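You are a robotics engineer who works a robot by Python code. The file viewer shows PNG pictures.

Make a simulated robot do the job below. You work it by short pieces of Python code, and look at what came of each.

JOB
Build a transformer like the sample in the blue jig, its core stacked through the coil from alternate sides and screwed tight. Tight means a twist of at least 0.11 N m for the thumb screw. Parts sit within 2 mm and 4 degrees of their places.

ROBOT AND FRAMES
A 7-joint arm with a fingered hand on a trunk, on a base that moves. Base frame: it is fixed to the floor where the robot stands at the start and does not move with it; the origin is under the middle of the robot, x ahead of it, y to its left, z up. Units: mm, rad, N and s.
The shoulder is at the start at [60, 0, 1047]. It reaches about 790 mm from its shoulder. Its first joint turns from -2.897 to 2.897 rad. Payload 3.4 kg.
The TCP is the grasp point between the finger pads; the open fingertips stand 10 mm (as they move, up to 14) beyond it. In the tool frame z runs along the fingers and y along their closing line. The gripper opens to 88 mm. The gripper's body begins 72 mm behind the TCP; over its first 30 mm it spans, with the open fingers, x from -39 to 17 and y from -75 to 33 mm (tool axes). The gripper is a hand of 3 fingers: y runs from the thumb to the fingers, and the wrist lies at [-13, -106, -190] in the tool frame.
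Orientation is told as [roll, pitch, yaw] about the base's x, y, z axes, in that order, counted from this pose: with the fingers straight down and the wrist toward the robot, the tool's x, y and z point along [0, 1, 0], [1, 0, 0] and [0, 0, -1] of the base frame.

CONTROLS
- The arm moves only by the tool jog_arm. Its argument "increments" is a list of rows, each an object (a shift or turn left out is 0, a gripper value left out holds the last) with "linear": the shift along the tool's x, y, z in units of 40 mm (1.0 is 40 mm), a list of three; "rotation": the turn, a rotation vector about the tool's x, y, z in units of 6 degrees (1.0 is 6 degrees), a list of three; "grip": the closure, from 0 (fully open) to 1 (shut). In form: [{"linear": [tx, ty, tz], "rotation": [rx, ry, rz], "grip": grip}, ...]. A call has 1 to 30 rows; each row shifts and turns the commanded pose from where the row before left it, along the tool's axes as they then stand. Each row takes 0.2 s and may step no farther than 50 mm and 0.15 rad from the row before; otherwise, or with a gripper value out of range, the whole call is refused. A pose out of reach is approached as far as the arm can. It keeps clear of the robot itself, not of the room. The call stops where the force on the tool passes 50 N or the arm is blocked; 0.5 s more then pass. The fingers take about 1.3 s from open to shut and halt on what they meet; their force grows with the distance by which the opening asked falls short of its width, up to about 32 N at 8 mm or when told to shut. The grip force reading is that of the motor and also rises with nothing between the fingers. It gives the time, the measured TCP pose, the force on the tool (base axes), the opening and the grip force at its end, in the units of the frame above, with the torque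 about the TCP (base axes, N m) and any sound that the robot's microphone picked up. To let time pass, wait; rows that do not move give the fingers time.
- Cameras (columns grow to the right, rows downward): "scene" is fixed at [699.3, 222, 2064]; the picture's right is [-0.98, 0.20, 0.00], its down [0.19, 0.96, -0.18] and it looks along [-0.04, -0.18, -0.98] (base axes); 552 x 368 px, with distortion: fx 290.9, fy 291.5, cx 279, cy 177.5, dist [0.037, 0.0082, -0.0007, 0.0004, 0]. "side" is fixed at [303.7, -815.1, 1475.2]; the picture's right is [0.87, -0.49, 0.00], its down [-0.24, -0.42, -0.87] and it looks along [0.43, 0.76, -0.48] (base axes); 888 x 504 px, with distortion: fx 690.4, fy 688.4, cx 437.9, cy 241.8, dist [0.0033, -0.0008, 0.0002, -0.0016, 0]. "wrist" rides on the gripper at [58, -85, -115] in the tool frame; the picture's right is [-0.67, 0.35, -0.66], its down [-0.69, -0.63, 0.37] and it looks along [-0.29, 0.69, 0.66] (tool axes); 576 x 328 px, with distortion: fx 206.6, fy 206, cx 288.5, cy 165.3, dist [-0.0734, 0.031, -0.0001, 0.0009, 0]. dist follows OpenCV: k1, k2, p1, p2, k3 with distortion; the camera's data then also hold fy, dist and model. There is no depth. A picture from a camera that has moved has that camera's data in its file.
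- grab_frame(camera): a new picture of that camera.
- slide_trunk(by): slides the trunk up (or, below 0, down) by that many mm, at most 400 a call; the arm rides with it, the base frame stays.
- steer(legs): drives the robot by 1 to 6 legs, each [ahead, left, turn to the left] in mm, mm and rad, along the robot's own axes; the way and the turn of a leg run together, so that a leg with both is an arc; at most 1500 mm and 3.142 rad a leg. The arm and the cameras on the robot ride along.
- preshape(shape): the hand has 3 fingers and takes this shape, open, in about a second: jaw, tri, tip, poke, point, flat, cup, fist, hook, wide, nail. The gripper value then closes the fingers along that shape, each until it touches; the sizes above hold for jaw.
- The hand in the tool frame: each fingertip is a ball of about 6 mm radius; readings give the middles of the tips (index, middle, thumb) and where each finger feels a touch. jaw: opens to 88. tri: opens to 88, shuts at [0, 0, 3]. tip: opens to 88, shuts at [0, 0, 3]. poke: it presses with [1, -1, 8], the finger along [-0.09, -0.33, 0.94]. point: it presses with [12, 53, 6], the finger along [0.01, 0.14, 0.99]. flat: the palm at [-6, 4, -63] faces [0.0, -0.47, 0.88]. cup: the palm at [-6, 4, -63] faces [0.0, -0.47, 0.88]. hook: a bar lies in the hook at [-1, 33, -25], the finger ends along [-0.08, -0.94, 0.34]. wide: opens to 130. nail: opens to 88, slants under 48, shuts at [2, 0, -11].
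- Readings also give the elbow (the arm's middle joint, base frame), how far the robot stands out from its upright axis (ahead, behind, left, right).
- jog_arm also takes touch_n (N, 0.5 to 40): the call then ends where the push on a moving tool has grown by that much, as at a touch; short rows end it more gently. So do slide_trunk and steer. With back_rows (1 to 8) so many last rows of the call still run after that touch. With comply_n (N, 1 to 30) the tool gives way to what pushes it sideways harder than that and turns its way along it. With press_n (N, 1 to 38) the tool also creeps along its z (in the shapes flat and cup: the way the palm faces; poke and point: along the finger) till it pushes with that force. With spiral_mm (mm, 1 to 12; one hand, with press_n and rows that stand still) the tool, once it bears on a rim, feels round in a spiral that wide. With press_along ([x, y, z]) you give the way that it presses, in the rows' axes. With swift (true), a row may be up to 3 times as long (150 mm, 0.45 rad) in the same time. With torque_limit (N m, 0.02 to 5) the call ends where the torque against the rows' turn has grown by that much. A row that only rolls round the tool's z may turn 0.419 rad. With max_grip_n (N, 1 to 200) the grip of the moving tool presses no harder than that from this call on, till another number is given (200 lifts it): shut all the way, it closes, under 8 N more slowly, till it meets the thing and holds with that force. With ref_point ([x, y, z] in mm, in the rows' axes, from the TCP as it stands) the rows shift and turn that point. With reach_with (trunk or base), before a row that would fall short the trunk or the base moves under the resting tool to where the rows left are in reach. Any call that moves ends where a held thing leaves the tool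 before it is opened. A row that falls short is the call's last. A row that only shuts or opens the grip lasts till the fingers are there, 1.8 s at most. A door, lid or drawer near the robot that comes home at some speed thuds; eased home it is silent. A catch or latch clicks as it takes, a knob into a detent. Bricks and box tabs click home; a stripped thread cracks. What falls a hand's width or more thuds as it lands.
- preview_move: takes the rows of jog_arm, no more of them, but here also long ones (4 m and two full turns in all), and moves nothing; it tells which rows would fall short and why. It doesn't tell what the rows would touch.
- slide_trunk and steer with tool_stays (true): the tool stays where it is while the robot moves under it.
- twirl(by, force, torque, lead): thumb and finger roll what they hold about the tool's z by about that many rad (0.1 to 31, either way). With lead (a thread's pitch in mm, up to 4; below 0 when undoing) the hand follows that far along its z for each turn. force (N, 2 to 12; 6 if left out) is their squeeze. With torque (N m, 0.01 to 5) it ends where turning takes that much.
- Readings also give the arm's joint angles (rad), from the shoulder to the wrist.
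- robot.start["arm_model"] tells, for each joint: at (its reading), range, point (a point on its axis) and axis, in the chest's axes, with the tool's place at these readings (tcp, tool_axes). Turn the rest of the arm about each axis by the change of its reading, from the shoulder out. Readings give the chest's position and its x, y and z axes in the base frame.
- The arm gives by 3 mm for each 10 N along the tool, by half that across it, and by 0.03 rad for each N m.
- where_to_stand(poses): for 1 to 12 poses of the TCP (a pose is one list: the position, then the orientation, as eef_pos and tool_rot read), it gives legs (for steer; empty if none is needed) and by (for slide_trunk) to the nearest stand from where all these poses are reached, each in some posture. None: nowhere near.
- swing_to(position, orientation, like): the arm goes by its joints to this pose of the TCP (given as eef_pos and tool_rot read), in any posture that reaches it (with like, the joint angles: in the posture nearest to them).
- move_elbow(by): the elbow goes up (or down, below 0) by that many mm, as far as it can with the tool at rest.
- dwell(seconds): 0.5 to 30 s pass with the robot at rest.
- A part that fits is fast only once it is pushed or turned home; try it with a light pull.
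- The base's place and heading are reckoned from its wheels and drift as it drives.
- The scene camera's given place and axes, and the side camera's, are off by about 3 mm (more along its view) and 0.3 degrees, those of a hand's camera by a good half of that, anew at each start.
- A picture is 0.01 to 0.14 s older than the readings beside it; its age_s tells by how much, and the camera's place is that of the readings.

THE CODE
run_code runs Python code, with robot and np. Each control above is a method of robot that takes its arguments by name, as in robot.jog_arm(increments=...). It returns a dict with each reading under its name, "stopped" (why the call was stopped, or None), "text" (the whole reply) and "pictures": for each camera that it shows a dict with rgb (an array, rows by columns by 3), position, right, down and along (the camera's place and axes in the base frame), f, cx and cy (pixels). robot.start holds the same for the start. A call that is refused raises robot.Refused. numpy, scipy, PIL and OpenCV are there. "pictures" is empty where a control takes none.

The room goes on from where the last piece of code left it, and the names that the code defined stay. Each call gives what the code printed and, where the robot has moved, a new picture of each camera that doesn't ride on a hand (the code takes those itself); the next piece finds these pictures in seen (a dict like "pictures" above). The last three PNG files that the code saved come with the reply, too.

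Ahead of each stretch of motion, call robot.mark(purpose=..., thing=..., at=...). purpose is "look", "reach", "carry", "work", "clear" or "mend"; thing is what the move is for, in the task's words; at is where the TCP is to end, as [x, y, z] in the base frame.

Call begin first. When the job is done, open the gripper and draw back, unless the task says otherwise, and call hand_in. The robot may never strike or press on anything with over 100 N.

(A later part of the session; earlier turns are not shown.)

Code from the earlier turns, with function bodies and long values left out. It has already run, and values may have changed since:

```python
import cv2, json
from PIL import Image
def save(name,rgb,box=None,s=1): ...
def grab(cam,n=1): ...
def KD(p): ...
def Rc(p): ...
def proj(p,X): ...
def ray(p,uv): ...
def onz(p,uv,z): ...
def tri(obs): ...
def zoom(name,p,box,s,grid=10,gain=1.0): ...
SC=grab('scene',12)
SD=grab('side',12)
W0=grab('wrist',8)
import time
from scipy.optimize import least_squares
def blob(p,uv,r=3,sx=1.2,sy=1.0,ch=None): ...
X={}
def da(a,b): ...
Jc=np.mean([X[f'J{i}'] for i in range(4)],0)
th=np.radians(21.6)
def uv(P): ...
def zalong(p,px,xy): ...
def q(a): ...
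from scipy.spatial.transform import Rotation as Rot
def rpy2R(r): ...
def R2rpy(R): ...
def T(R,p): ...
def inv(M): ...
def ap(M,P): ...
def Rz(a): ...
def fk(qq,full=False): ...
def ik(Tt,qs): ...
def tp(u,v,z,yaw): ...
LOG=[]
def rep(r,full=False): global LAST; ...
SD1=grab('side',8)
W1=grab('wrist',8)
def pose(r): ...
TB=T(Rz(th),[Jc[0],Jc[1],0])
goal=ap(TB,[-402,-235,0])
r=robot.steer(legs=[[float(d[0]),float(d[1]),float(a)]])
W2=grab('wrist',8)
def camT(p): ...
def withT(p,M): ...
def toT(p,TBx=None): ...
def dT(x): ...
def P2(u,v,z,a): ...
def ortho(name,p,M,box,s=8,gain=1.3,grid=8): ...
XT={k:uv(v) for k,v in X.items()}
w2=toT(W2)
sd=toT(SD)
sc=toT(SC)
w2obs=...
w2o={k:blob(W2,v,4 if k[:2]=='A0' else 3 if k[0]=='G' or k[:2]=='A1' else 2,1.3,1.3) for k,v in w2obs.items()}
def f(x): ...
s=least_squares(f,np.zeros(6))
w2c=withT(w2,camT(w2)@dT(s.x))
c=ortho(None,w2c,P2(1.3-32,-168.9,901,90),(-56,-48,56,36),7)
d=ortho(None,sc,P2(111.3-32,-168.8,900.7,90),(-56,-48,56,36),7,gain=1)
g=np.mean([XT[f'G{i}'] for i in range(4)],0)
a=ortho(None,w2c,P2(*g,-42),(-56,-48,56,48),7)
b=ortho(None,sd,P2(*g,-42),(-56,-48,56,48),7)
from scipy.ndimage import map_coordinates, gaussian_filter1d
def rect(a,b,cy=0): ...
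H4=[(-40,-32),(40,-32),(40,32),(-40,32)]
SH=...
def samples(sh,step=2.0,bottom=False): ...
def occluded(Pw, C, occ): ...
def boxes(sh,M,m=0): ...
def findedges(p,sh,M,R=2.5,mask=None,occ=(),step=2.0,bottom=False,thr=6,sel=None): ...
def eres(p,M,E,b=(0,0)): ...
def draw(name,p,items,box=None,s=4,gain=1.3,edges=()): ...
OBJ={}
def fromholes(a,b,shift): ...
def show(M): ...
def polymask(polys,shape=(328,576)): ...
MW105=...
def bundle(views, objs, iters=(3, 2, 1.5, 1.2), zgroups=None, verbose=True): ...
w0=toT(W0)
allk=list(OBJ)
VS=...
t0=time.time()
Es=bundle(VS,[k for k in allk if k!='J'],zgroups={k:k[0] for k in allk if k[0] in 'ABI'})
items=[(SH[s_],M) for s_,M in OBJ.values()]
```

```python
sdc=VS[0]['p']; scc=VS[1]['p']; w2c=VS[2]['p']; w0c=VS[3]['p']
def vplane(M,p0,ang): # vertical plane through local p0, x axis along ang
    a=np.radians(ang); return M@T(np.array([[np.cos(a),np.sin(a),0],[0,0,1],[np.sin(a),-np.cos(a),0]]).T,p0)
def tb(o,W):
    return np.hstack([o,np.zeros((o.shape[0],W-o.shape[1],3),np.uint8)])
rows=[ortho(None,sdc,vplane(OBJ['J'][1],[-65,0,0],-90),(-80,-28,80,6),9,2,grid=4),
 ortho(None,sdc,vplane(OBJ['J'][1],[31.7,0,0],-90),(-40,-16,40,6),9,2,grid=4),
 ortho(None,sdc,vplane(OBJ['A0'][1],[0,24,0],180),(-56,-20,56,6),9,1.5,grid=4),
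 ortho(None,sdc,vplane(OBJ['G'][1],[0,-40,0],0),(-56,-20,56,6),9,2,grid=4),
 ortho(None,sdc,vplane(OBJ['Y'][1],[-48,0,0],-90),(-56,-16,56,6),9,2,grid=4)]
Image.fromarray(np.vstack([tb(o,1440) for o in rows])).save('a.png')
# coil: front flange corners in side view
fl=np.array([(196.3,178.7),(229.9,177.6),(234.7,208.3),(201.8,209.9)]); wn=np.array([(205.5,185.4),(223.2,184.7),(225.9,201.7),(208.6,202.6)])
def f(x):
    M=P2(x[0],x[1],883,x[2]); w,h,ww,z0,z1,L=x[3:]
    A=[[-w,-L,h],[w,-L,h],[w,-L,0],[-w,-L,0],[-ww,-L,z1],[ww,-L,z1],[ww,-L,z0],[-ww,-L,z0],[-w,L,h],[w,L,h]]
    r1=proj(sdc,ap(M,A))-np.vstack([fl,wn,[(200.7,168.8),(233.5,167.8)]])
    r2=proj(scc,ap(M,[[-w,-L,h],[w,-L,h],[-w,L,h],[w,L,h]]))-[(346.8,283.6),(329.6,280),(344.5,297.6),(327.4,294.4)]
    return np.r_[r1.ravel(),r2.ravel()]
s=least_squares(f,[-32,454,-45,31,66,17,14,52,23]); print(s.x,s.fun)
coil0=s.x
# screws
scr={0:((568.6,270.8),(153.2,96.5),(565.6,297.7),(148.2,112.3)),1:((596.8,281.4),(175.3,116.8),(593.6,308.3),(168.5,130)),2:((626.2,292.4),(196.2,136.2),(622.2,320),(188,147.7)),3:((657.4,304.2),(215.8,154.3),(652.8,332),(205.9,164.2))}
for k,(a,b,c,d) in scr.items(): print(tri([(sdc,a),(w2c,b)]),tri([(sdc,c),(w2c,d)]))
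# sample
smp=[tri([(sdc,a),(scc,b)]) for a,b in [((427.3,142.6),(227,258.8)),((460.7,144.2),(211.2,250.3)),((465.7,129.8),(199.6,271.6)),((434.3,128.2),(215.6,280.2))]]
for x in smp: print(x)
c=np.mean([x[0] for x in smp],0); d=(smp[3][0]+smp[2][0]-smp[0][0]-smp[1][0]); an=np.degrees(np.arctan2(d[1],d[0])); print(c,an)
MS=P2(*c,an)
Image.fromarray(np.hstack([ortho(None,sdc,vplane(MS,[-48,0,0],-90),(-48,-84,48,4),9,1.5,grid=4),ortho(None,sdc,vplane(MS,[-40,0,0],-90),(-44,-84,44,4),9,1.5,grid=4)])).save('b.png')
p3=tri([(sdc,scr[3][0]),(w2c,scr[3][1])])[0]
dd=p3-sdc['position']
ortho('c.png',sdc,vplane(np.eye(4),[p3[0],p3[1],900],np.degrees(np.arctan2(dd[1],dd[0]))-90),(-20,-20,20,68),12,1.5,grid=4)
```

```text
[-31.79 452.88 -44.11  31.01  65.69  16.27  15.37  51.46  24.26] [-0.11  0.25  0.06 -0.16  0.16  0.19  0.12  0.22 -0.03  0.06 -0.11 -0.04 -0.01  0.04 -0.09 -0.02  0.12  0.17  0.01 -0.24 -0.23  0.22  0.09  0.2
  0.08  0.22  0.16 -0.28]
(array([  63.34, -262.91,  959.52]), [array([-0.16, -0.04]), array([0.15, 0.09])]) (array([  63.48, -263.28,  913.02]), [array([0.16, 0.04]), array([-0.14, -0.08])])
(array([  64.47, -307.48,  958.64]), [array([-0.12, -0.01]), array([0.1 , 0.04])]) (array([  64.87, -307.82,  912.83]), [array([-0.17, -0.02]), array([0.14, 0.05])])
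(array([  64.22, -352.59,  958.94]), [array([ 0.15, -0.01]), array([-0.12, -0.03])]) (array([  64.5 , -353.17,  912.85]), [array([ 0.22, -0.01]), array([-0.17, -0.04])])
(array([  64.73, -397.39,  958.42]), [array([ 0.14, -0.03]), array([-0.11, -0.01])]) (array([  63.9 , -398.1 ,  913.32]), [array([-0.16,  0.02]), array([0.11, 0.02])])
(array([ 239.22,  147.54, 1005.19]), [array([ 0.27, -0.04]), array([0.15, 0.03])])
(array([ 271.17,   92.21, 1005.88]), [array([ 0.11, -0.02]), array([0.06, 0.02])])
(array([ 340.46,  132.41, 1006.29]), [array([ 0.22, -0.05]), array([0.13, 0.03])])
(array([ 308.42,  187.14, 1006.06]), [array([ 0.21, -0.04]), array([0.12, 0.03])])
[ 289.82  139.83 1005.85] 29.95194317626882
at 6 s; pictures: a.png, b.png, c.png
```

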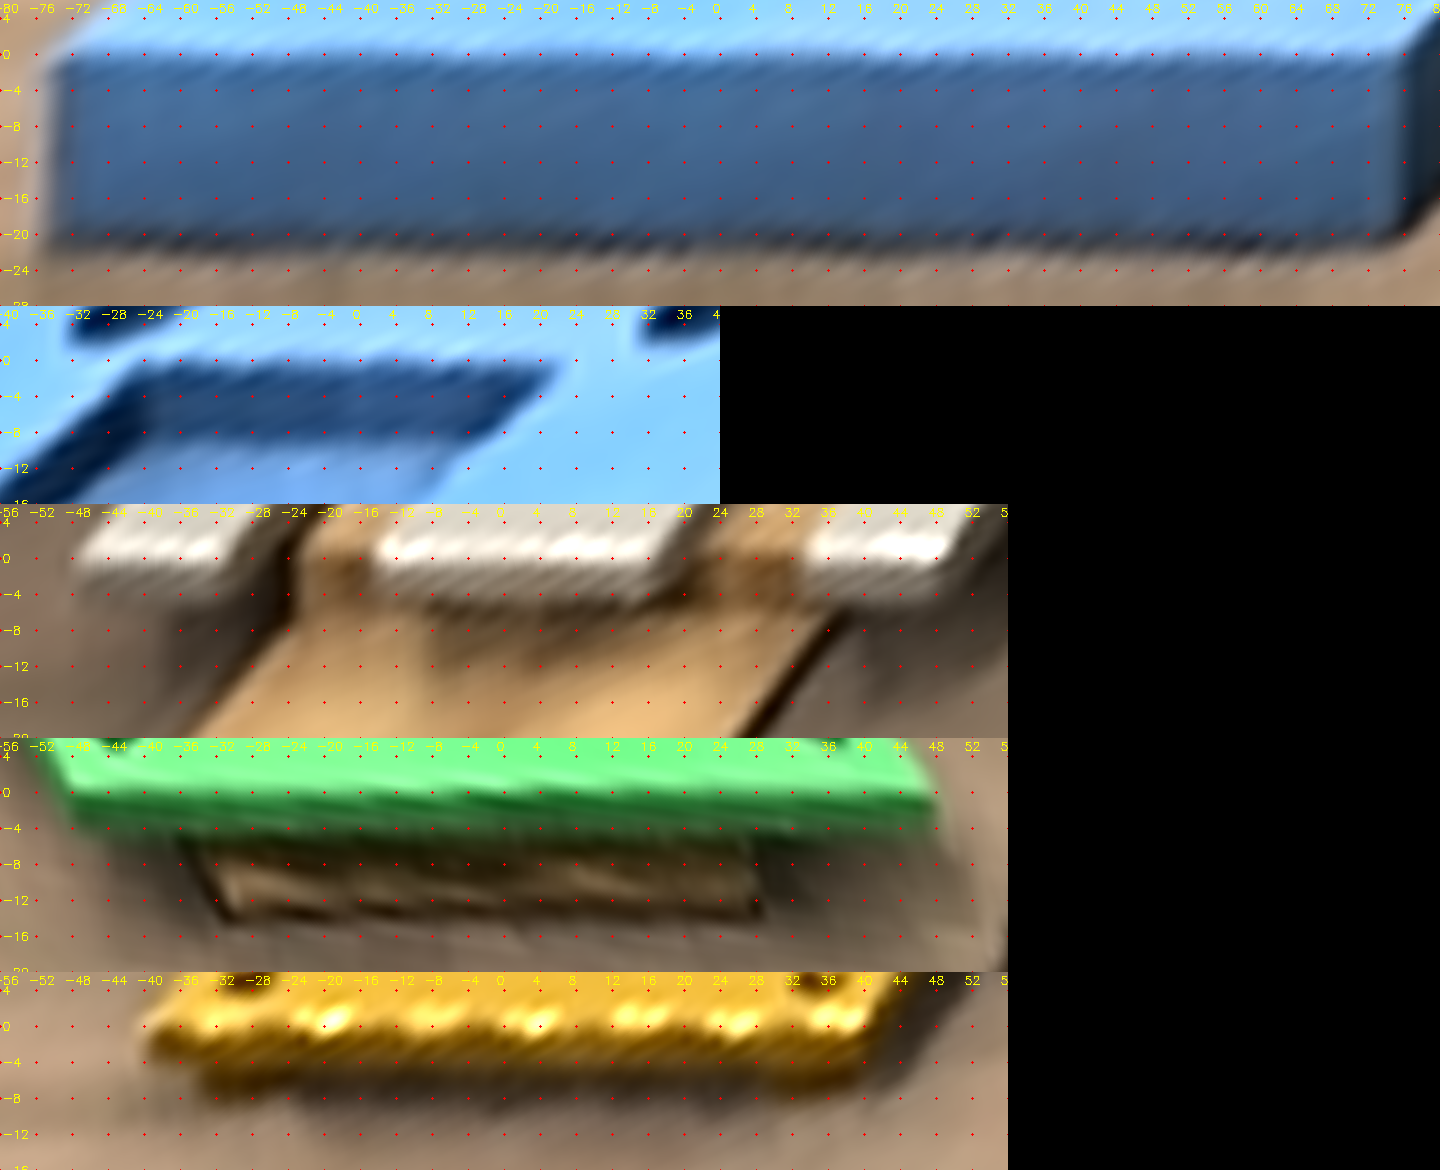

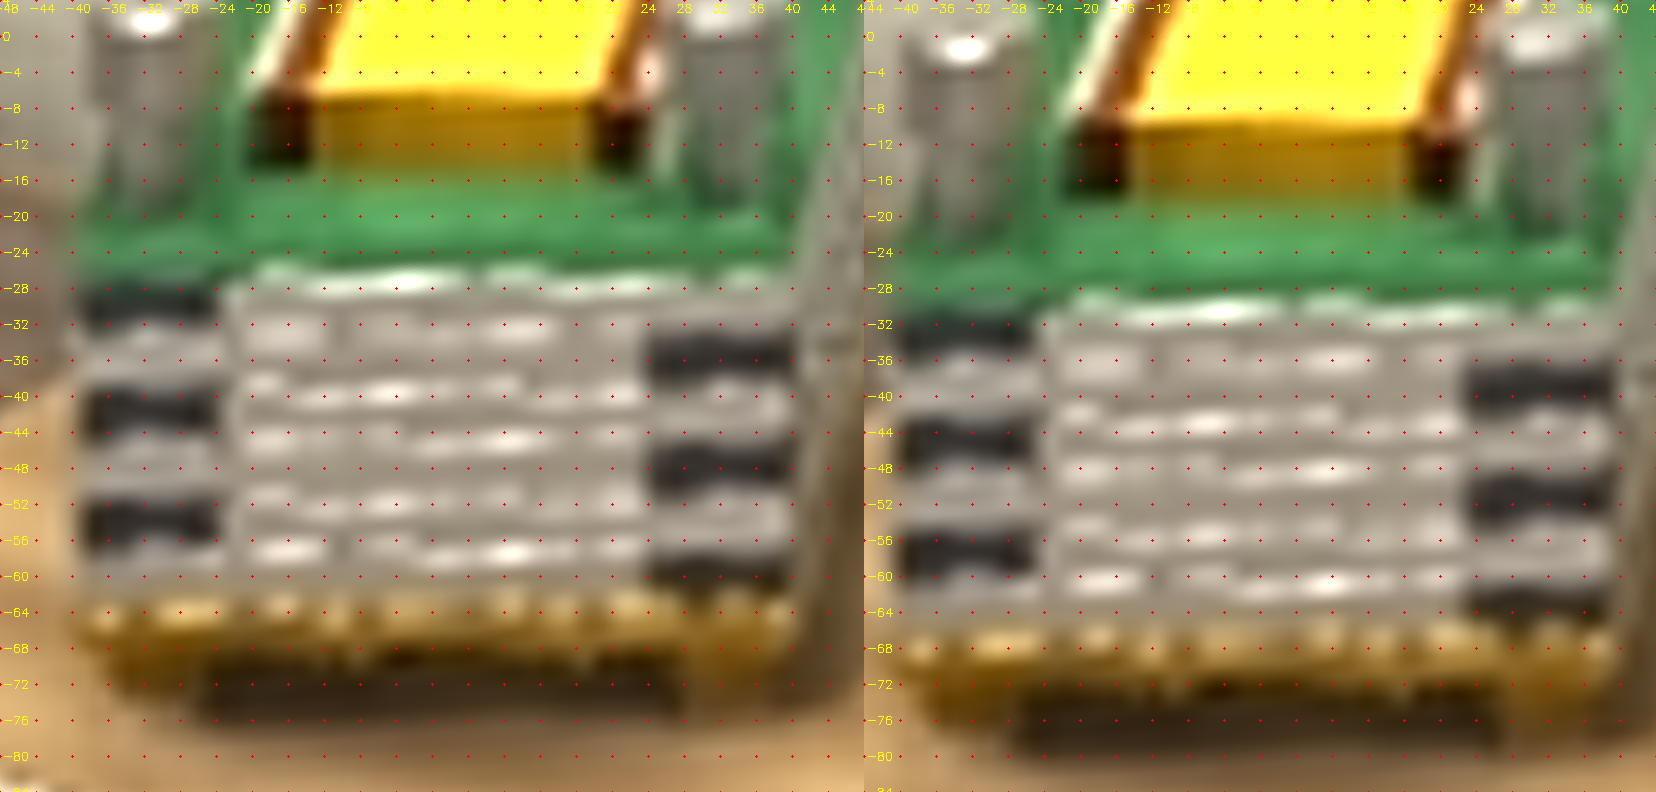

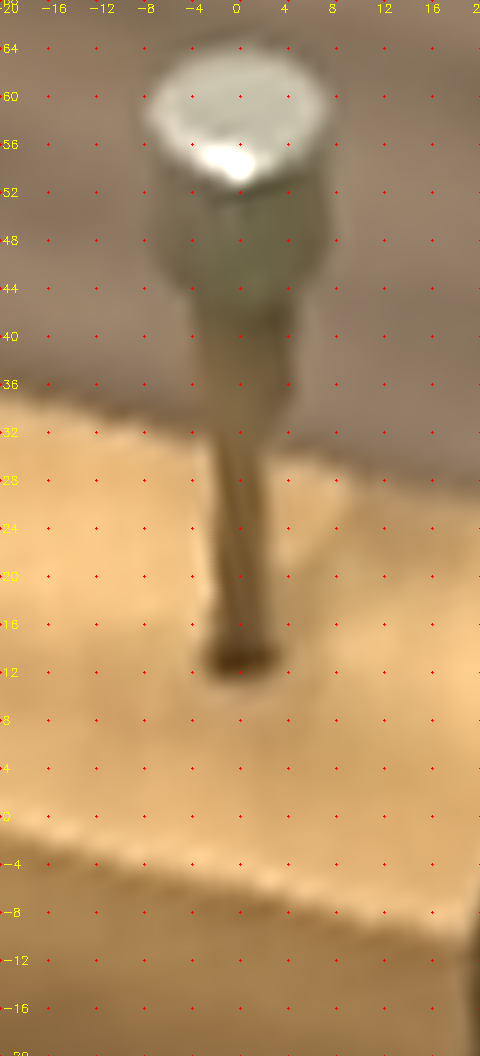

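```python
print('table back',onz(sdc,[(340,127),(600,208),(800,268)],876)); print('mat back',onz(sdc,[(367,136),(799,269)],883.6))
from scipy.spatial.transform import Slerp
from scipy.interpolate import CubicSpline
# nominal mount from the given camera data
_m=[inv(pose(robot.start))@camT(W0)]
MOUNT0=_m[0]; print(MOUNT0)
DM=np.eye(4)   # correction of the mount
def tcp_of(p): return camT(p)@inv(MOUNT0)       # reading-frame TCP from a wrist picture's data
TBs=camT(W2)@DM@inv(camT(w2c)); print(show(TBs),show(TB))
def planar(M,about):
    e=Rot.from_matrix(M[:3,:3]).as_euler('xyz'); N=T(Rz(e[2]),[0,0,0]); N[:3,3]=ap(M,about)-N[:3,:3]@about; return N
TBs=planar(TBs,np.array([200,-400,900.])); print(show(TBs))
def tool(pos,yaw,lean=0,pitch=0,g=(0,0,0)):
    R=rpy2R(np.radians([lean,pitch,yaw])); return T(R,np.array(pos,float)-R@np.array(g,float))
def rowsfrom(A,poses,grips=None):
    rows=[]
    for i,B in enumerate(poses):
        D=inv(A)@B
        row={'linear':[float(x) for x in D[:3,3]/40],'rotation':[float(x) for x in np.degrees(Rot.from_matrix(D[:3,:3]).as_rotvec())/6]}
        if grips is not None and grips[i] is not None: row['grip']=float(grips[i])
        rows.append(row); A=B
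    return rows
def path(way,vmax=42,acc=12,wmax=0.12,rad=25,vend=None):
    # way: list of poses; corners rounded; returns poses, one a row
    P=np.array([w[:3,3] for w in way]); Rs=Rot.from_matrix([w[:3,:3] for w in way])
    L=[max(np.linalg.norm(P[i+1]-P[i]),(Rs[i].inv()*Rs[i+1]).magnitude()*vmax/wmax,1e-3) for i in range(len(P)-1)]
    S=np.r_[0,np.cumsum(L)]; tot=S[-1]
    n=1
    while True:
        v=np.minimum(np.minimum(acc*(np.arange(n)+0.7),(vend or acc)*(np.arange(n)[::-1]+0.7)),vmax)
        if v.sum()>=tot: break
        n+=1
    s=np.cumsum(v)*tot/v.sum(); sl=Slerp(S,Rs); out=[]
    for x in s:
        h=min(rad,x,tot-x) if len(way)>2 else 0
        xs=np.clip(x+np.linspace(-h,h,9),0,tot)
        out.append(T(sl(xs).mean().as_matrix(),[np.interp(xs,S,P[:,k]).mean() for k in range(3)]))
    return out
def now(): return inv(TBs)@pose(LAST)
def shw(M): return np.r_[M[:3,3],np.degrees(R2rpy(M[:3,:3]))]
def go(way,start=None,grip=None,gfrac=(0,1),extra=(),preview=False,kw={},**pk):
    A=now() if start is None else start
    ps=path([A]+list(way),**pk); gr=None
    if grip is not None:
        gr=[grip if i>=gfrac[0]*len(ps) else None for i in range(len(ps))]
    rows=rowsfrom(A,ps,gr)+list(extra)
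    if preview:
        for i in range(0,1): print(len(rows),robot.preview_move(increments=rows[:30])['text'])
        return
    for i in range(0,len(rows),30):
        r=robot.jog_arm(increments=rows[i:i+30],**kw); rep(r)
        if r['stopped']: break
    print('  now',shw(now()),'err',now()[:3,3]-way[-1][:3,3],'q',np.array(r['joint angles']),'tips',r['fingertips'])
    return r
def mark(purpose,thing,M): robot.mark(purpose=purpose,thing=thing,at=[float(round(x,1)) for x in ap(TBs,M[:3,3])])
G96=np.array([-1.2,0.4,0.0])
My=OBJ['Y'][1]
pre=tool(My[:3,3]+[0,0,30],-8.75,0,-0.7,G96)
print(shw(now()),shw(pre))
go([tool(My[:3,3]+[-50,0,85],-8.75,0,-0.7,G96),pre],preview=True)
```

```text
table back [[ 443.86  612.16  876.  ]
 [ 438.64 -128.57  876.  ]
 [ 444.19 -498.32  876.  ]]
mat back [[ 425.53  497.5   883.6 ]
 [ 425.04 -499.86  883.6 ]]
[[  -0.67   -0.69   -0.28   58.8 ]
 [   0.35   -0.63    0.7   -85.37]
 [  -0.66    0.37    0.66 -115.27]
 [   0.      0.      0.      1.  ]]
[723.48  60.96  -3.13  -0.03  -0.09  21.85] [726.34  50.92   0.     0.     0.    21.6 ]
[721.96  60.79  -2.62   0.     0.    21.85]
[ -70.78 -452.46 1159.92   -0.06    0.      0.2 ] [ 296.74 -404.7   923.98    0.     -0.7    -8.75]
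14 every row is in reach
fingertips at the last pose, as now bent (base frame): [[1206.0, -187.0, 926.0], [1209.0, -200.0, 925.0], [1092.0, -218.0, 924.0]]
at 6 s; pictures: scene, side
```

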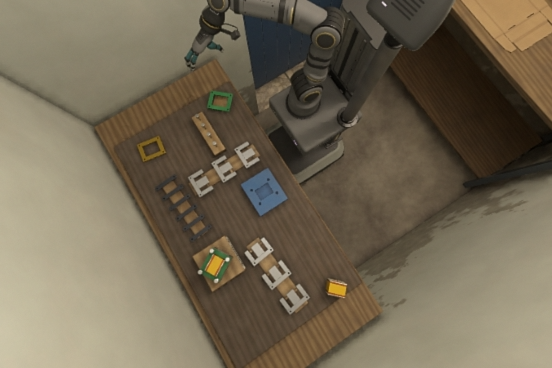

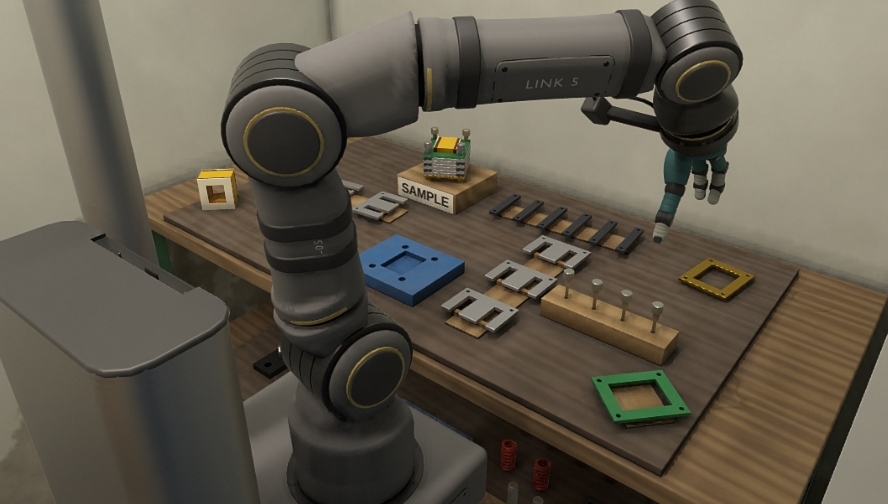

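```python
mark('reach','yellow bottom frame',pre)
r=go([tool(My[:3,3]+[-50,0,85],-8.75,0,-0.7,G96),pre])
W3=grab('wrist',8); SD3=grab('side',6)
print(inv(pose(r))@camT(W3)); print(r['text'])
def locate(p,items,mask=None,occ=(),iters=(4,2.5,1.5,1.2),guess=None,sig=(5,0.5),verbose=True,step=2.0):
    # camera pose in the table frame from known things
    C0=inv(TBs)@camT(p)@DM if guess is None else guess; C=C0.copy(); b=np.zeros(2)
    for R in iters:
        pc=withT(p,C); Es=[(M,findedges(pc,sh,M,R,mask,occ,step=step)) for sh,M in items]; Es=[e for e in Es if e[1] is not None]
        def f(x):
            Cn=C@dT(x[:6]*[1,1,1,1e-3,1e-3,1e-3]); pp=withT(p,Cn); D=inv(C0)@Cn
            return np.concatenate([eres(pp,M,E,x[6:])*E['w']/0.25 for M,E in Es]+[D[:3,3]/sig[0],Rot.from_matrix(D[:3,:3]).as_rotvec()/np.radians(sig[1]),x[6:]/0.1])
        s=least_squares(f,np.zeros(8),loss='soft_l1',max_nfev=15); C=C@dT(s.x[:6]*[1,1,1,1e-3,1e-3,1e-3])
    pc=withT(p,C)
    if verbose:
        rr=np.concatenate([eres(pc,M,E,s.x[6:]) for M,E in Es]); print('locate n',len(rr),'mad',np.median(np.abs(rr)).round(3),'bias',s.x[6:],'dpos',C[:3,3]-C0[:3,3],'drot',np.degrees(Rot.from_matrix(C[:3,:3]@C0[:3,:3].T).as_rotvec()))
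    return pc,[e[1] for e in Es]
def it(*ks): return [(SH[OBJ[k][0]],OBJ[k][1]) for k in ks]
def tcpT(pc): return camT(pc)@inv(DM)@inv(MOUNT0)
SH['Y']['t']=5
w3,Es=locate(W3,it('Y','I0','I1','I2','A2'),MW105,iters=(6,4,2.5,1.5,1.2))
print(shw(tcpT(w3)))
draw('a.png',w3,it('Y','I0','I1','I2','A2'),(0,0,400,328),3.3,edges=Es)
zoom('b.png',SD3,(650,180,790,320),7,gain=1.4)
```

```text
t 9.6 pos [1149.0, -206.0, 922.5] rot [0.001, -0.011, 0.228] F [0.0, 0.5, 0.1] M [0.0, 0.0, -0.02] w 105.6 gf 0.0 stop None
   joints allow a turn about the tool's z of [0.698, -0.175]
  now [ 297.03 -406.58  925.12    0.06   -0.63   -8.79] err [ 0.3  -1.89  1.14] q [ 0.16  1.11 -0.4   0.68  0.59  0.76 -0.37] tips [[5.3, 59.6, -2.3], [-8.8, 59.7, -1.9], [0.0, -58.2, -3.3]]
[[  -0.67   -0.69   -0.29   59.77]
 [   0.35   -0.63    0.7   -85.49]
 [  -0.66    0.37    0.66 -115.89]
 [   0.      0.      0.      1.  ]]
time_s: 9.6
eef_pos: [1149.0, -206.0, 922.5]
tool_rot: [0.001, -0.011, 0.228]
ft_force: [0.0, 0.5, 0.1]
wrist_torque: [0.0, 0.0, -0.02]
gripper_width: 105.6
finger_force: 0.0
shape: wide
fingertips: [[5.3, 59.6, -2.3], [-8.8, 59.7, -1.9], [0.0, -58.2, -3.3]]
joint angles: [0.159, 1.115, -0.4, 0.681, 0.588, 0.763, -0.367]
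elbow: [733.2, -244.8, 1131.9]
joints allow a turn about the tool's z of: [0.698, -0.175]
trunk travel left (down, up): [-520.0, 70.0]
robot x, y, heading: [437.3, -308.1, 0.383]
stands out: [772.0, 271.0, 272.0, 273.0]
chest position: [433.9, -311.5, 1048.0]
chest axes: [[0.9275, 0.3738, -0.0001], [-0.3738, 0.9275, -0.0001], [0.0001, 0.0001, 1.0]]
locate n 295 mad 0.161 bias [-0.21 -0.25] dpos [-0.59 -0.22 -2.08] drot [ 0.26 -0.06  0.12]
[ 296.46 -405.6   923.51    0.17   -0.61   -8.8 ]
at 10 s; pictures: scene, side, a.png, b.png
```

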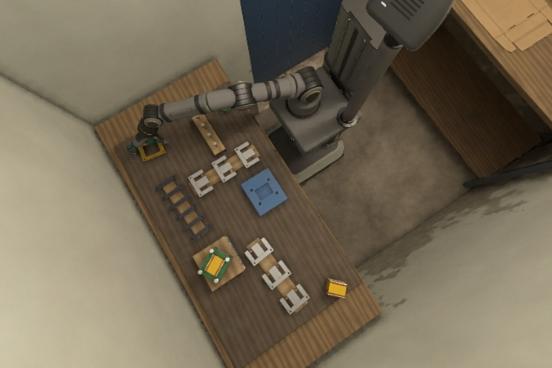

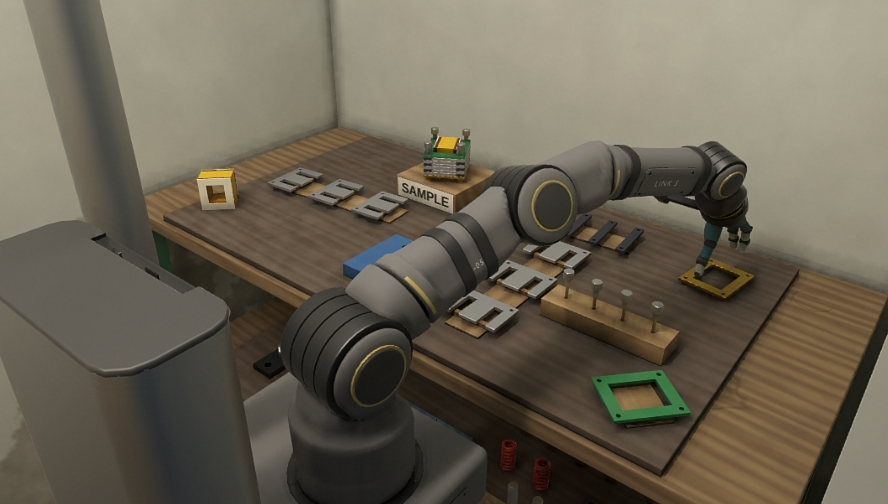

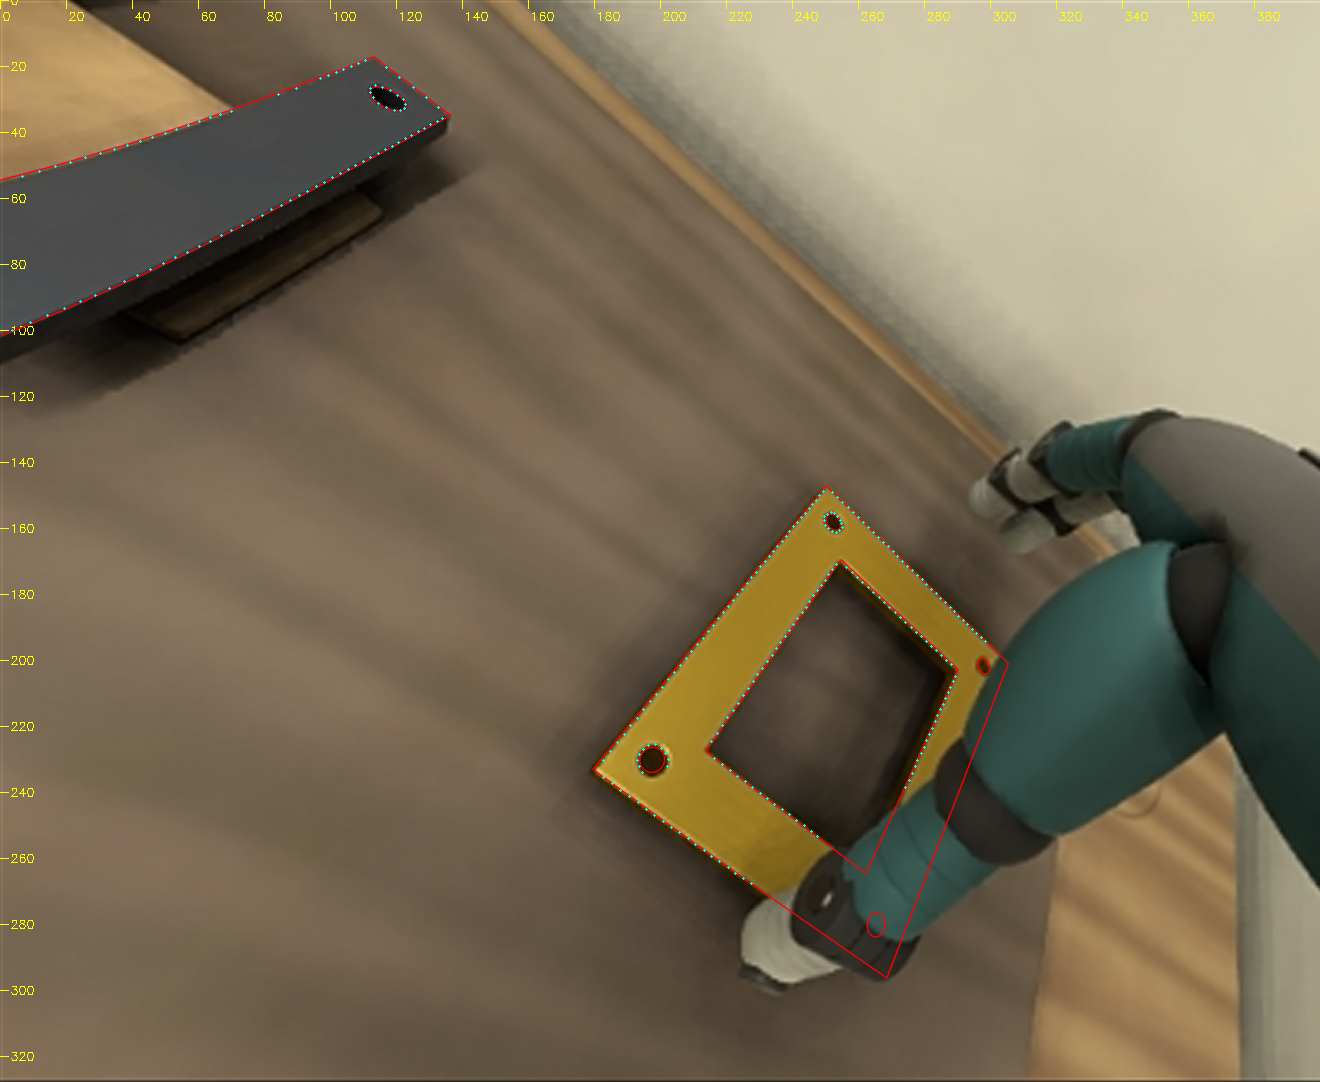

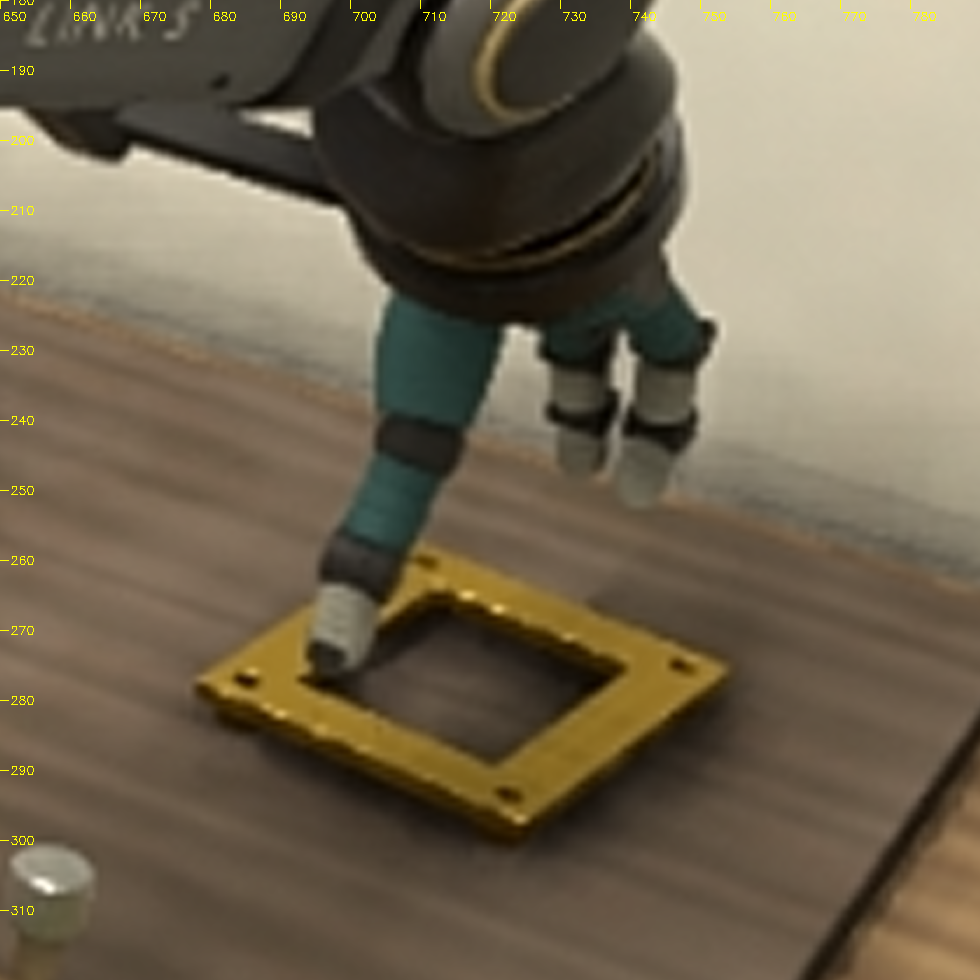

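```python
def sphere_px(p,c,r):
    d=c-p['position']; d/=np.linalg.norm(d); a=np.cross(d,[0.1,0.2,1]); a/=np.linalg.norm(a); b=np.cross(d,a)
    return proj(p,[c+r*(a*np.cos(x)+b*np.sin(x)) for x in np.linspace(0,6.283,40)])
def tipview(p,Tt,tips,s=16,r=6,half=16,gain=1.6):
    outs=[]
    for grp in (tips[:2],tips[2:]):
        c=proj(p,ap(Tt,np.mean(grp,0)))[0]; box=(c[0]-half,c[1]-half,c[0]+half,c[1]+half)
        o=zoom(None,p,box,s,grid=0,gain=gain)
        for t in grp: cv2.polylines(o,[np.round((sphere_px(p,ap(Tt,t),r)-box[:2])*s).astype(np.int32)],True,(0,255,0),1)
        outs.append(cv2.resize(o,(int(2*half*s),int(2*half*s))))
    return np.vstack(outs)
ms=[inv(pose(a))@camT(b) for a,b in [(robot.start,W0),(LOG[1],W1),(LOG[2],W2),(LOG[3],W3)]]
for m in ms: print(m[:3,3],np.degrees(Rot.from_matrix(ms[0][:3,:3].T@m[:3,:3]).as_rotvec()))
MOUNT0=T(Rot.from_matrix([m[:3,:3] for m in ms]).mean().as_matrix(),[58.4,-85.3,-115.3])
SH['Y']['holes']=[(x,y,2.75) for x,y in H4]
VS.append(dict(p=w3,mask=MW105,names=['Y','I0'],prior=(inv(TBs)@camT(W3),5,0.3),step=1.5))
Es=bundle(VS,[k for k in allk if k!='J'],iters=(1.5,1.2),zgroups={k:k[0] for k in allk if k[0] in 'ABI'})
sdc,scc,w2c,w0c,w3=[v['p'] for v in VS]
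print(shw(tcpT(w3)))
w1,_=locate(W1,it('J','A0','A1','A2'),guess=camT(w0c)@inv(camT(W0))@camT(W1))
tips=LAST['fingertips']
sd3=withT(SD3,camT(sdc)); sd1=withT(SD1,camT(sdc))
Image.fromarray(np.hstack([tipview(w3,tcpT(w3),tips,12,half=20),tipview(sd3,tcpT(w3),tips,20,half=12),tipview(sd1,tcpT(w1),tips,15,half=16)])).save('a.png')
```

```text
[  58.8   -85.37 -115.27] [0. 0. 0.]
[  58.8   -85.97 -115.47] [ 0.05  0.01 -0.04]
[  58.48  -84.69 -115.36] [-0.1   0.1   0.01]
[  59.77  -85.49 -115.89] [-0.16  0.11 -0.04]
view 0 2347 mad 0.114 bias [ 0.03 -0.03] dpos [-2.69 -2.14  1.62] drot [-0.05 -0.09 -0.02]
view 1 1503 mad 0.095 bias [ 0.03 -0.06] dpos [ 0.92 -0.71  3.44] drot [0.11 0.1  0.09]
view 2 1340 mad 0.097 bias [-0.01  0.02] dpos [ -0.82 -10.31   3.44] drot [ 0.01  0.09 -0.26]
view 3 817 mad 0.093 bias [ 0.08 -0.11] dpos [-3.78 -4.68  3.49] drot [-0.15  0.13 -0.14]
view 4 390 mad 0.144 bias [-0.2  -0.16] dpos [-0.5  -0.39 -1.86] drot [ 0.29 -0.04  0.08]
A0 [ -30.42 -169.1   900.98    0.      0.     89.92]
B0 [ 142.59  178.78  900.73    0.      0.   -174.35]
A1 [  79.56 -169.12  900.98    0.      0.     89.93]
B1 [ 131.75  288.18  900.73    0.      0.   -174.23]
A2 [ 189.51 -169.12  900.98    0.      0.     89.86]
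B2 [ 121.    397.59  900.73    0.      0.   -174.3 ]
I0 [ 315.35 -246.78  900.49    0.      0.      4.27]
I1 [ 311.44 -196.93  900.49    0.      0.      4.32]
I2 [ 307.74 -147.01  900.49    0.      0.      4.42]
I3 [304.09 -97.18 900.49   0.     0.     4.17]
I4 [300.27 -47.27 900.49   0.     0.     4.42]
I5 [296.45   2.61 900.49   0.     0.     4.22]
G [ -50.16 -432.78  900.53    0.      0.    -42.11]
Y [ 296.96 -406.14  894.1     0.      0.     -8.68]
[ 296.53 -405.18  923.59    0.26   -0.59   -8.79]
locate n 1168 mad 0.093 bias [ 0.09 -0.09] dpos [ 0.06 -0.42  0.5 ] drot [ 0.04 -0.01 -0.04]
at 10 s; pictures: a.png
```

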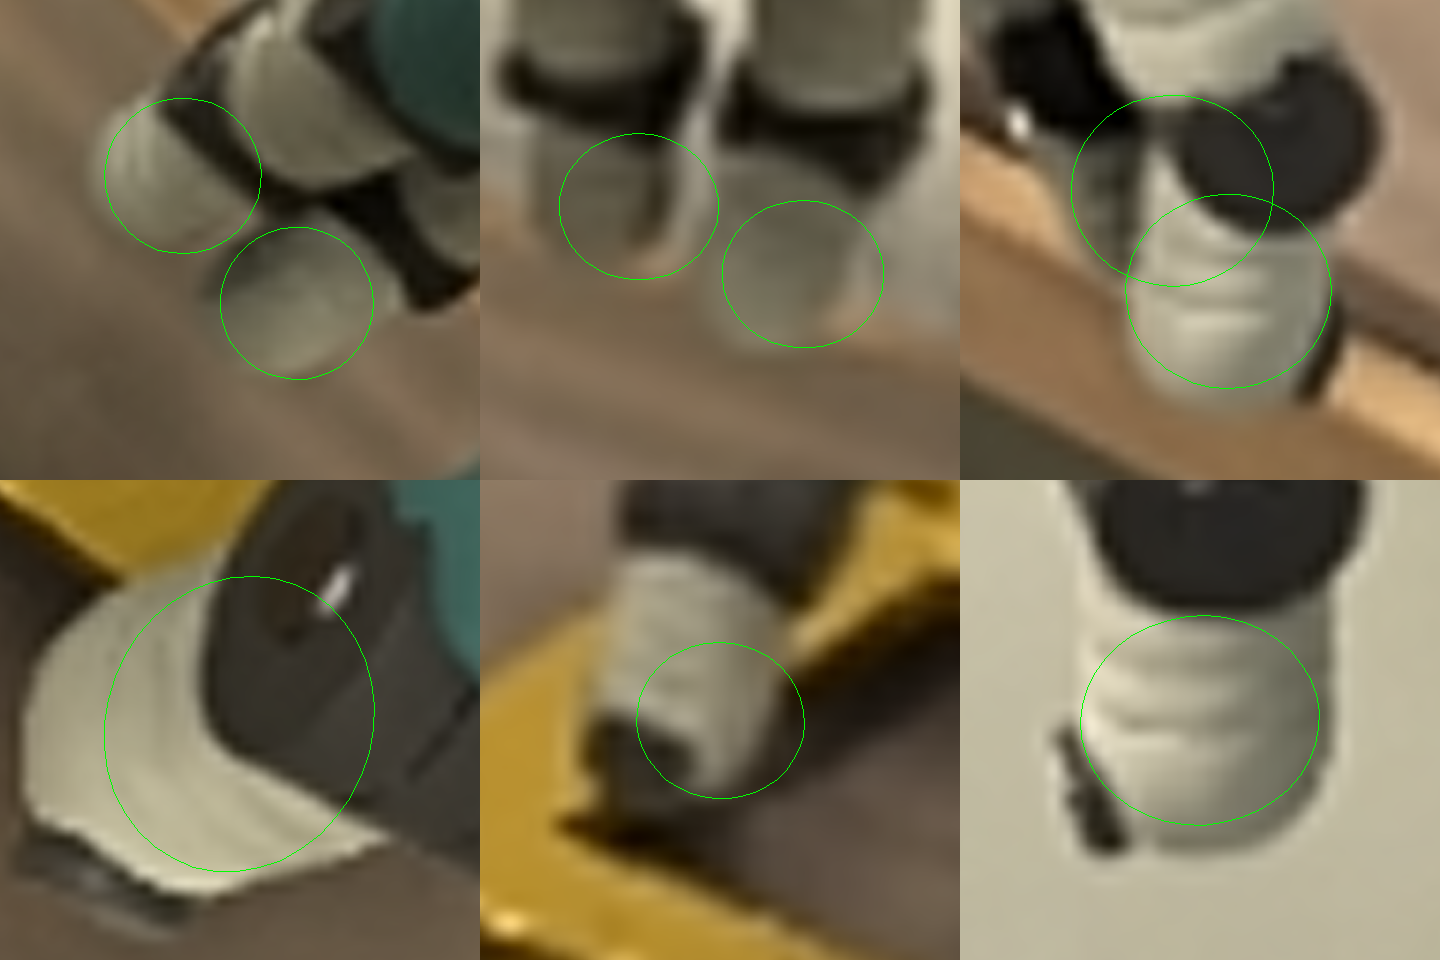

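```python
print(show(inv(tcp_of(W0))@tcp_of(W1)))
MOUNT=T(np.eye(3),[-1.5,1.3,0.5])@MOUNT0
def tcpT(pc): return camT(pc)@inv(MOUNT)
def guessC(p): return inv(TBs)@tcp_of(p)@MOUNT
def retb(p,pc):
    global TBs
    Tt=tcpT(pc); TBs=planar(tcp_of(p)@inv(Tt),Tt[:3,3]); return Tt
def now():
    p=robot.grab_frame(camera='wrist')['pictures']['wrist']; return inv(TBs)@tcp_of(p)
def gv(w): return float(1-w/128.6)
HE=[]  # hand-eye records (stand, given, located)
STAND=1
HE+= [(1,W2,w2c),(1,W3,w3)]
cur=retb(W3,w3); print(shw(cur),shw(now()))
My=OBJ['Y'][1]
gp=tool(My[:3,3]+[0,0,-2.5],-8.68,0,-0.7,G96)
mark('reach','yellow bottom frame',gp)
r=go([gp],vmax=10,acc=5,kw=dict(touch_n=5))
W4=grab('wrist',4)
w4,Es=locate(W4,it('Y','I0'),MW105,guess=guessC(W4)); print(shw(tcpT(w4)),shw(gp))
HE.append((1,W4,w4))
draw('a.png',w4,it('Y'),(150,100,380,328),4.5,edges=Es)
zoom('b.png',grab('side',4),(660,220,780,320),9,gain=1.4)
```

```text
[ 0.14  0.51  1.14 -0.03 -0.02 -0.05]
[ 295.46 -403.5   924.08    0.26   -0.59   -8.79] [ 295.46 -403.5   924.08   -0.03   -0.59   -8.79]
t 11.4 pos [1151.7, -205.7, 889.1] rot [0.001, -0.011, 0.23] F [-0.7, 0.7, 0.2] M [0.01, 0.02, -0.02] w 105.6 gf 0.0 stop None
   joints allow a turn about the tool's z of [0.698, -0.175]
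  now [ 298.46 -404.9   891.49    0.11   -0.56   -8.76] err [ 1.71 -0.01 -0.1 ] q [ 0.17  1.17 -0.38  0.68  0.6   0.7  -0.39] tips [[5.3, 59.6, -2.3], [-8.8, 59.7, -1.9], [0.0, -58.2, -3.3]]
locate n 218 mad 0.187 bias [-0.18 -0.28] dpos [-0.81 -0.03  0.33] drot [-0.   -0.1   0.01]
[ 297.85 -404.93  891.96    0.12   -0.66   -8.75] [ 296.75 -404.89  891.6    -0.     -0.7    -8.68]
at 11 s; pictures: scene, side, a.png, b.png
```

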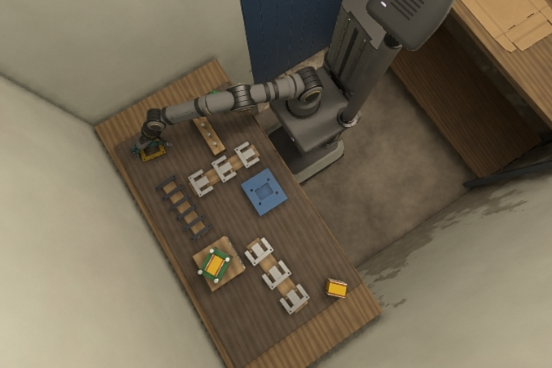

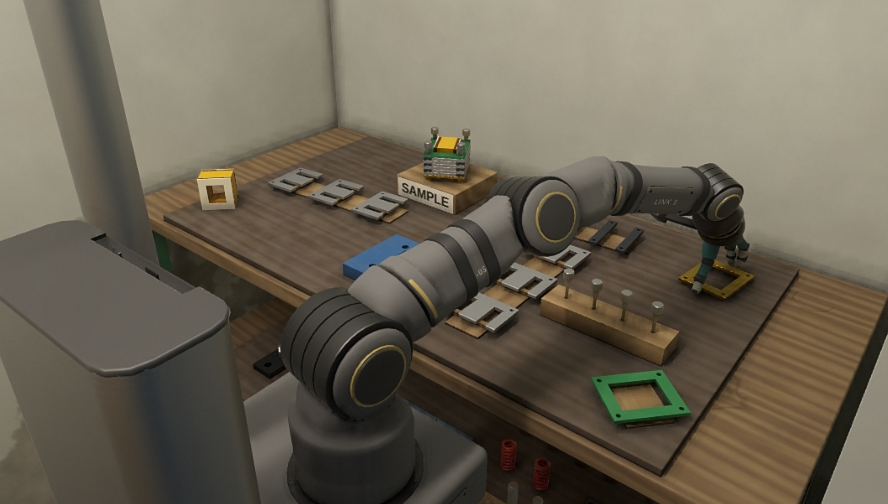

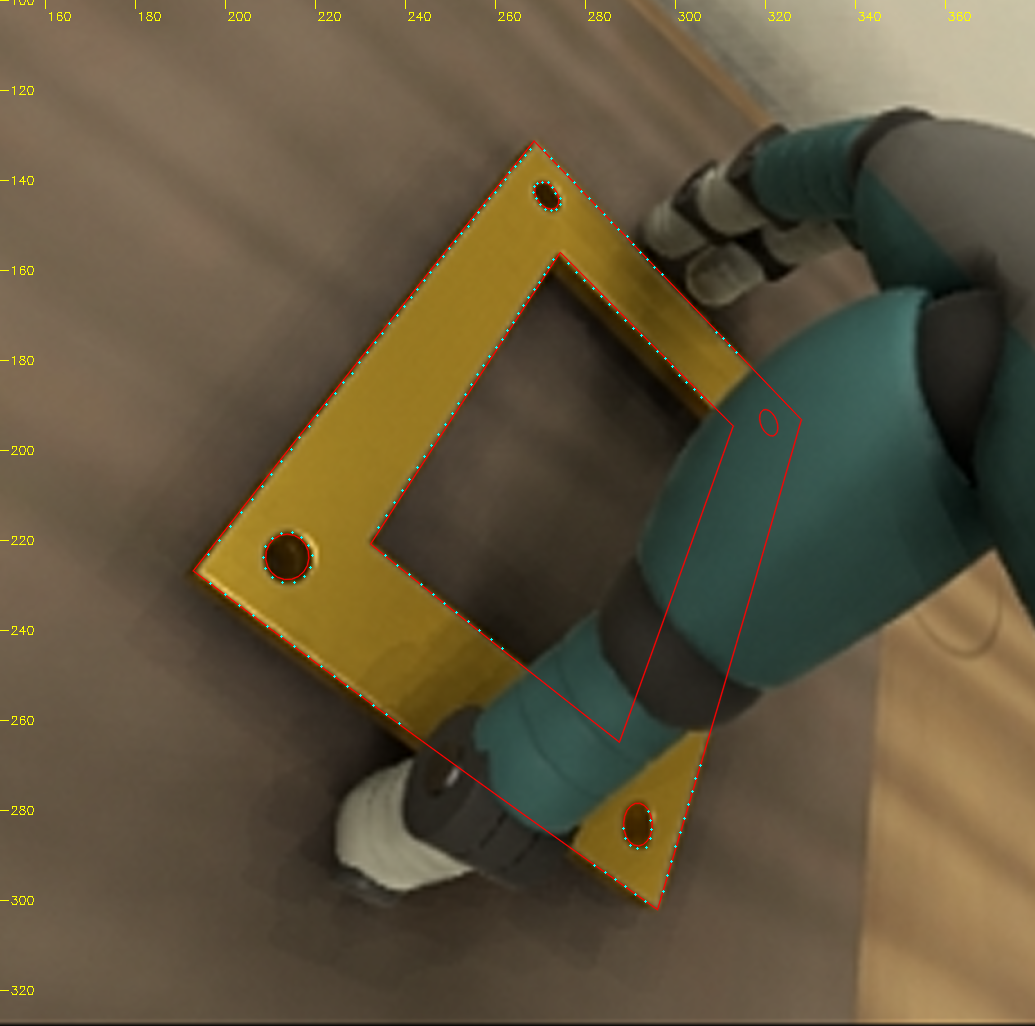

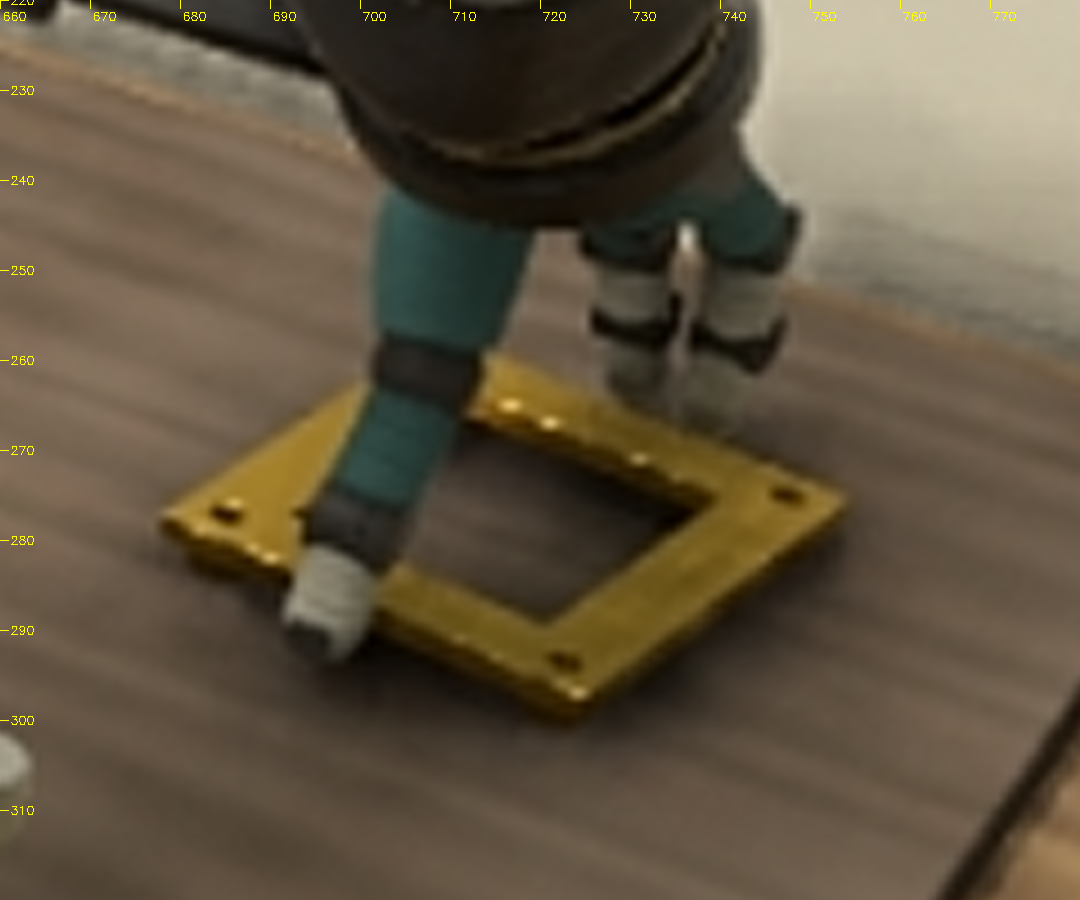

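```python
SH['Y']['holes']=[(x,y,3.0) for x,y in H4]
mark('reach','yellow bottom frame',gp)
r=robot.jog_arm(increments=[{'grip':gv(82)}],max_grip_n=20); rep(r,True)
W5=grab('wrist',6)
def fitobj(p,sh,M,mask=None,occ=(),iters=(4,2.5,1.5,1.2),sig=(5,2),verbose=True,step=1.5,planar_=False,sel=None,bottom=False):
    M0=M.copy()
    for R in iters:
        E=findedges(p,sh,M,R,mask,occ,step=step,sel=sel,bottom=bottom)
        def mk(x):
            y=x[:6]*[1,1,1,1e-2,1e-2,1e-2]
            if planar_: y=y*[1,1,0,0,0,1]
            return M@dT(y)
        def f(x):
            Mn=mk(x); D=inv(M0)@Mn
            return np.r_[eres(p,Mn,E,x[6:])*E['w']/0.25,D[:3,3]/sig[0],Rot.from_matrix(D[:3,:3]).as_rotvec()/np.radians(sig[1]),x[6:]/0.1,x[:6]*1e-3]
        s=least_squares(f,np.zeros(8),loss='soft_l1',max_nfev=20); M=mk(s.x)
    if verbose:
        rr=eres(p,M,E,s.x[6:]); J=s.jac; cov=np.linalg.pinv(J.T@J); print('fit n',len(rr),'mad',np.median(np.abs(rr)).round(3),'bias',s.x[6:],'sd',np.sqrt(np.diag(cov))[:6]*[1,1,1,.57,.57,.57])
    return M,E
MW96=polymask([[(285,158),(297,141),(320,126),(350,120),(400,130),(462,176),(500,155),(576,128),(576,328),(415,328),(415,295),(368,226),(322,253),(282,283),(268,296),(240,298),(222,292),(224,266),(255,246),(279,232),(291,203),(315,177),(301,180),(291,170)]])
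def intool(p): return withT(p,MOUNT)
Hy,E=fitobj(intool(W5),SH['Y'],inv(tcpT(w4))@My,MW96)
print('before',show(inv(tcpT(w4))@My)); print('after',show(Hy)); print('tips in part',ap(inv(Hy),r['fingertips']))
draw('a.png',intool(W5),[(SH['Y'],Hy)],(150,100,380,328),4.5,edges=[E])
```

```text
time_s: 12.3
eef_pos: [1151.5, -205.9, 889.5]
tool_rot: [0.0, -0.015, 0.227]
ft_force: [-1.4, -0.4, 1.5]
mean force: [-0.94, -0.29, 0.12]
wrist_torque: [-0.01, -0.05, 0.04]
gripper_width: 96.5
finger_force: 19.7
shape: wide
fingertips: [[4.6, 51.3, -0.2], [-9.4, 51.7, 0.8], [-0.4, -50.9, 0.1]]
touch: [[5.1, 47.4, -2.1], [-8.7, 47.5, 1.1], [-0.5, -48.0, -3.5]]
joint angles: [0.168, 1.168, -0.375, 0.684, 0.597, 0.702, -0.387]
elbow: [738.7, -248.6, 1120.7]
joints allow a turn about the tool's z of: [0.698, -0.175]
trunk travel left (down, up): [-520.0, 70.0]
robot x, y, heading: [437.3, -308.1, 0.383]
stands out: [769.0, 271.0, 272.0, 273.0]
chest position: [433.7, -311.5, 1048.0]
chest axes: [[0.9275, 0.3738, 0.0], [-0.3738, 0.9275, -0.0002], [-0.0001, 0.0001, 1.0]]
fit n 233 mad 0.205 bias [-0.19 -0.  ] sd [0.1  0.06 0.14 0.18 0.13 0.06]
before [ -1.32  -0.67  -2.15 179.88  -0.66  89.93]
after [  -1.17    0.68   -1.85 -179.93   -0.92   89.7 ]
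tips in part [[ 50.67   5.5   -0.85]
 [ 51.02  -8.51  -1.83]
 [-51.53   1.03  -2.78]]
at 12 s; pictures: scene, side, a.png
```

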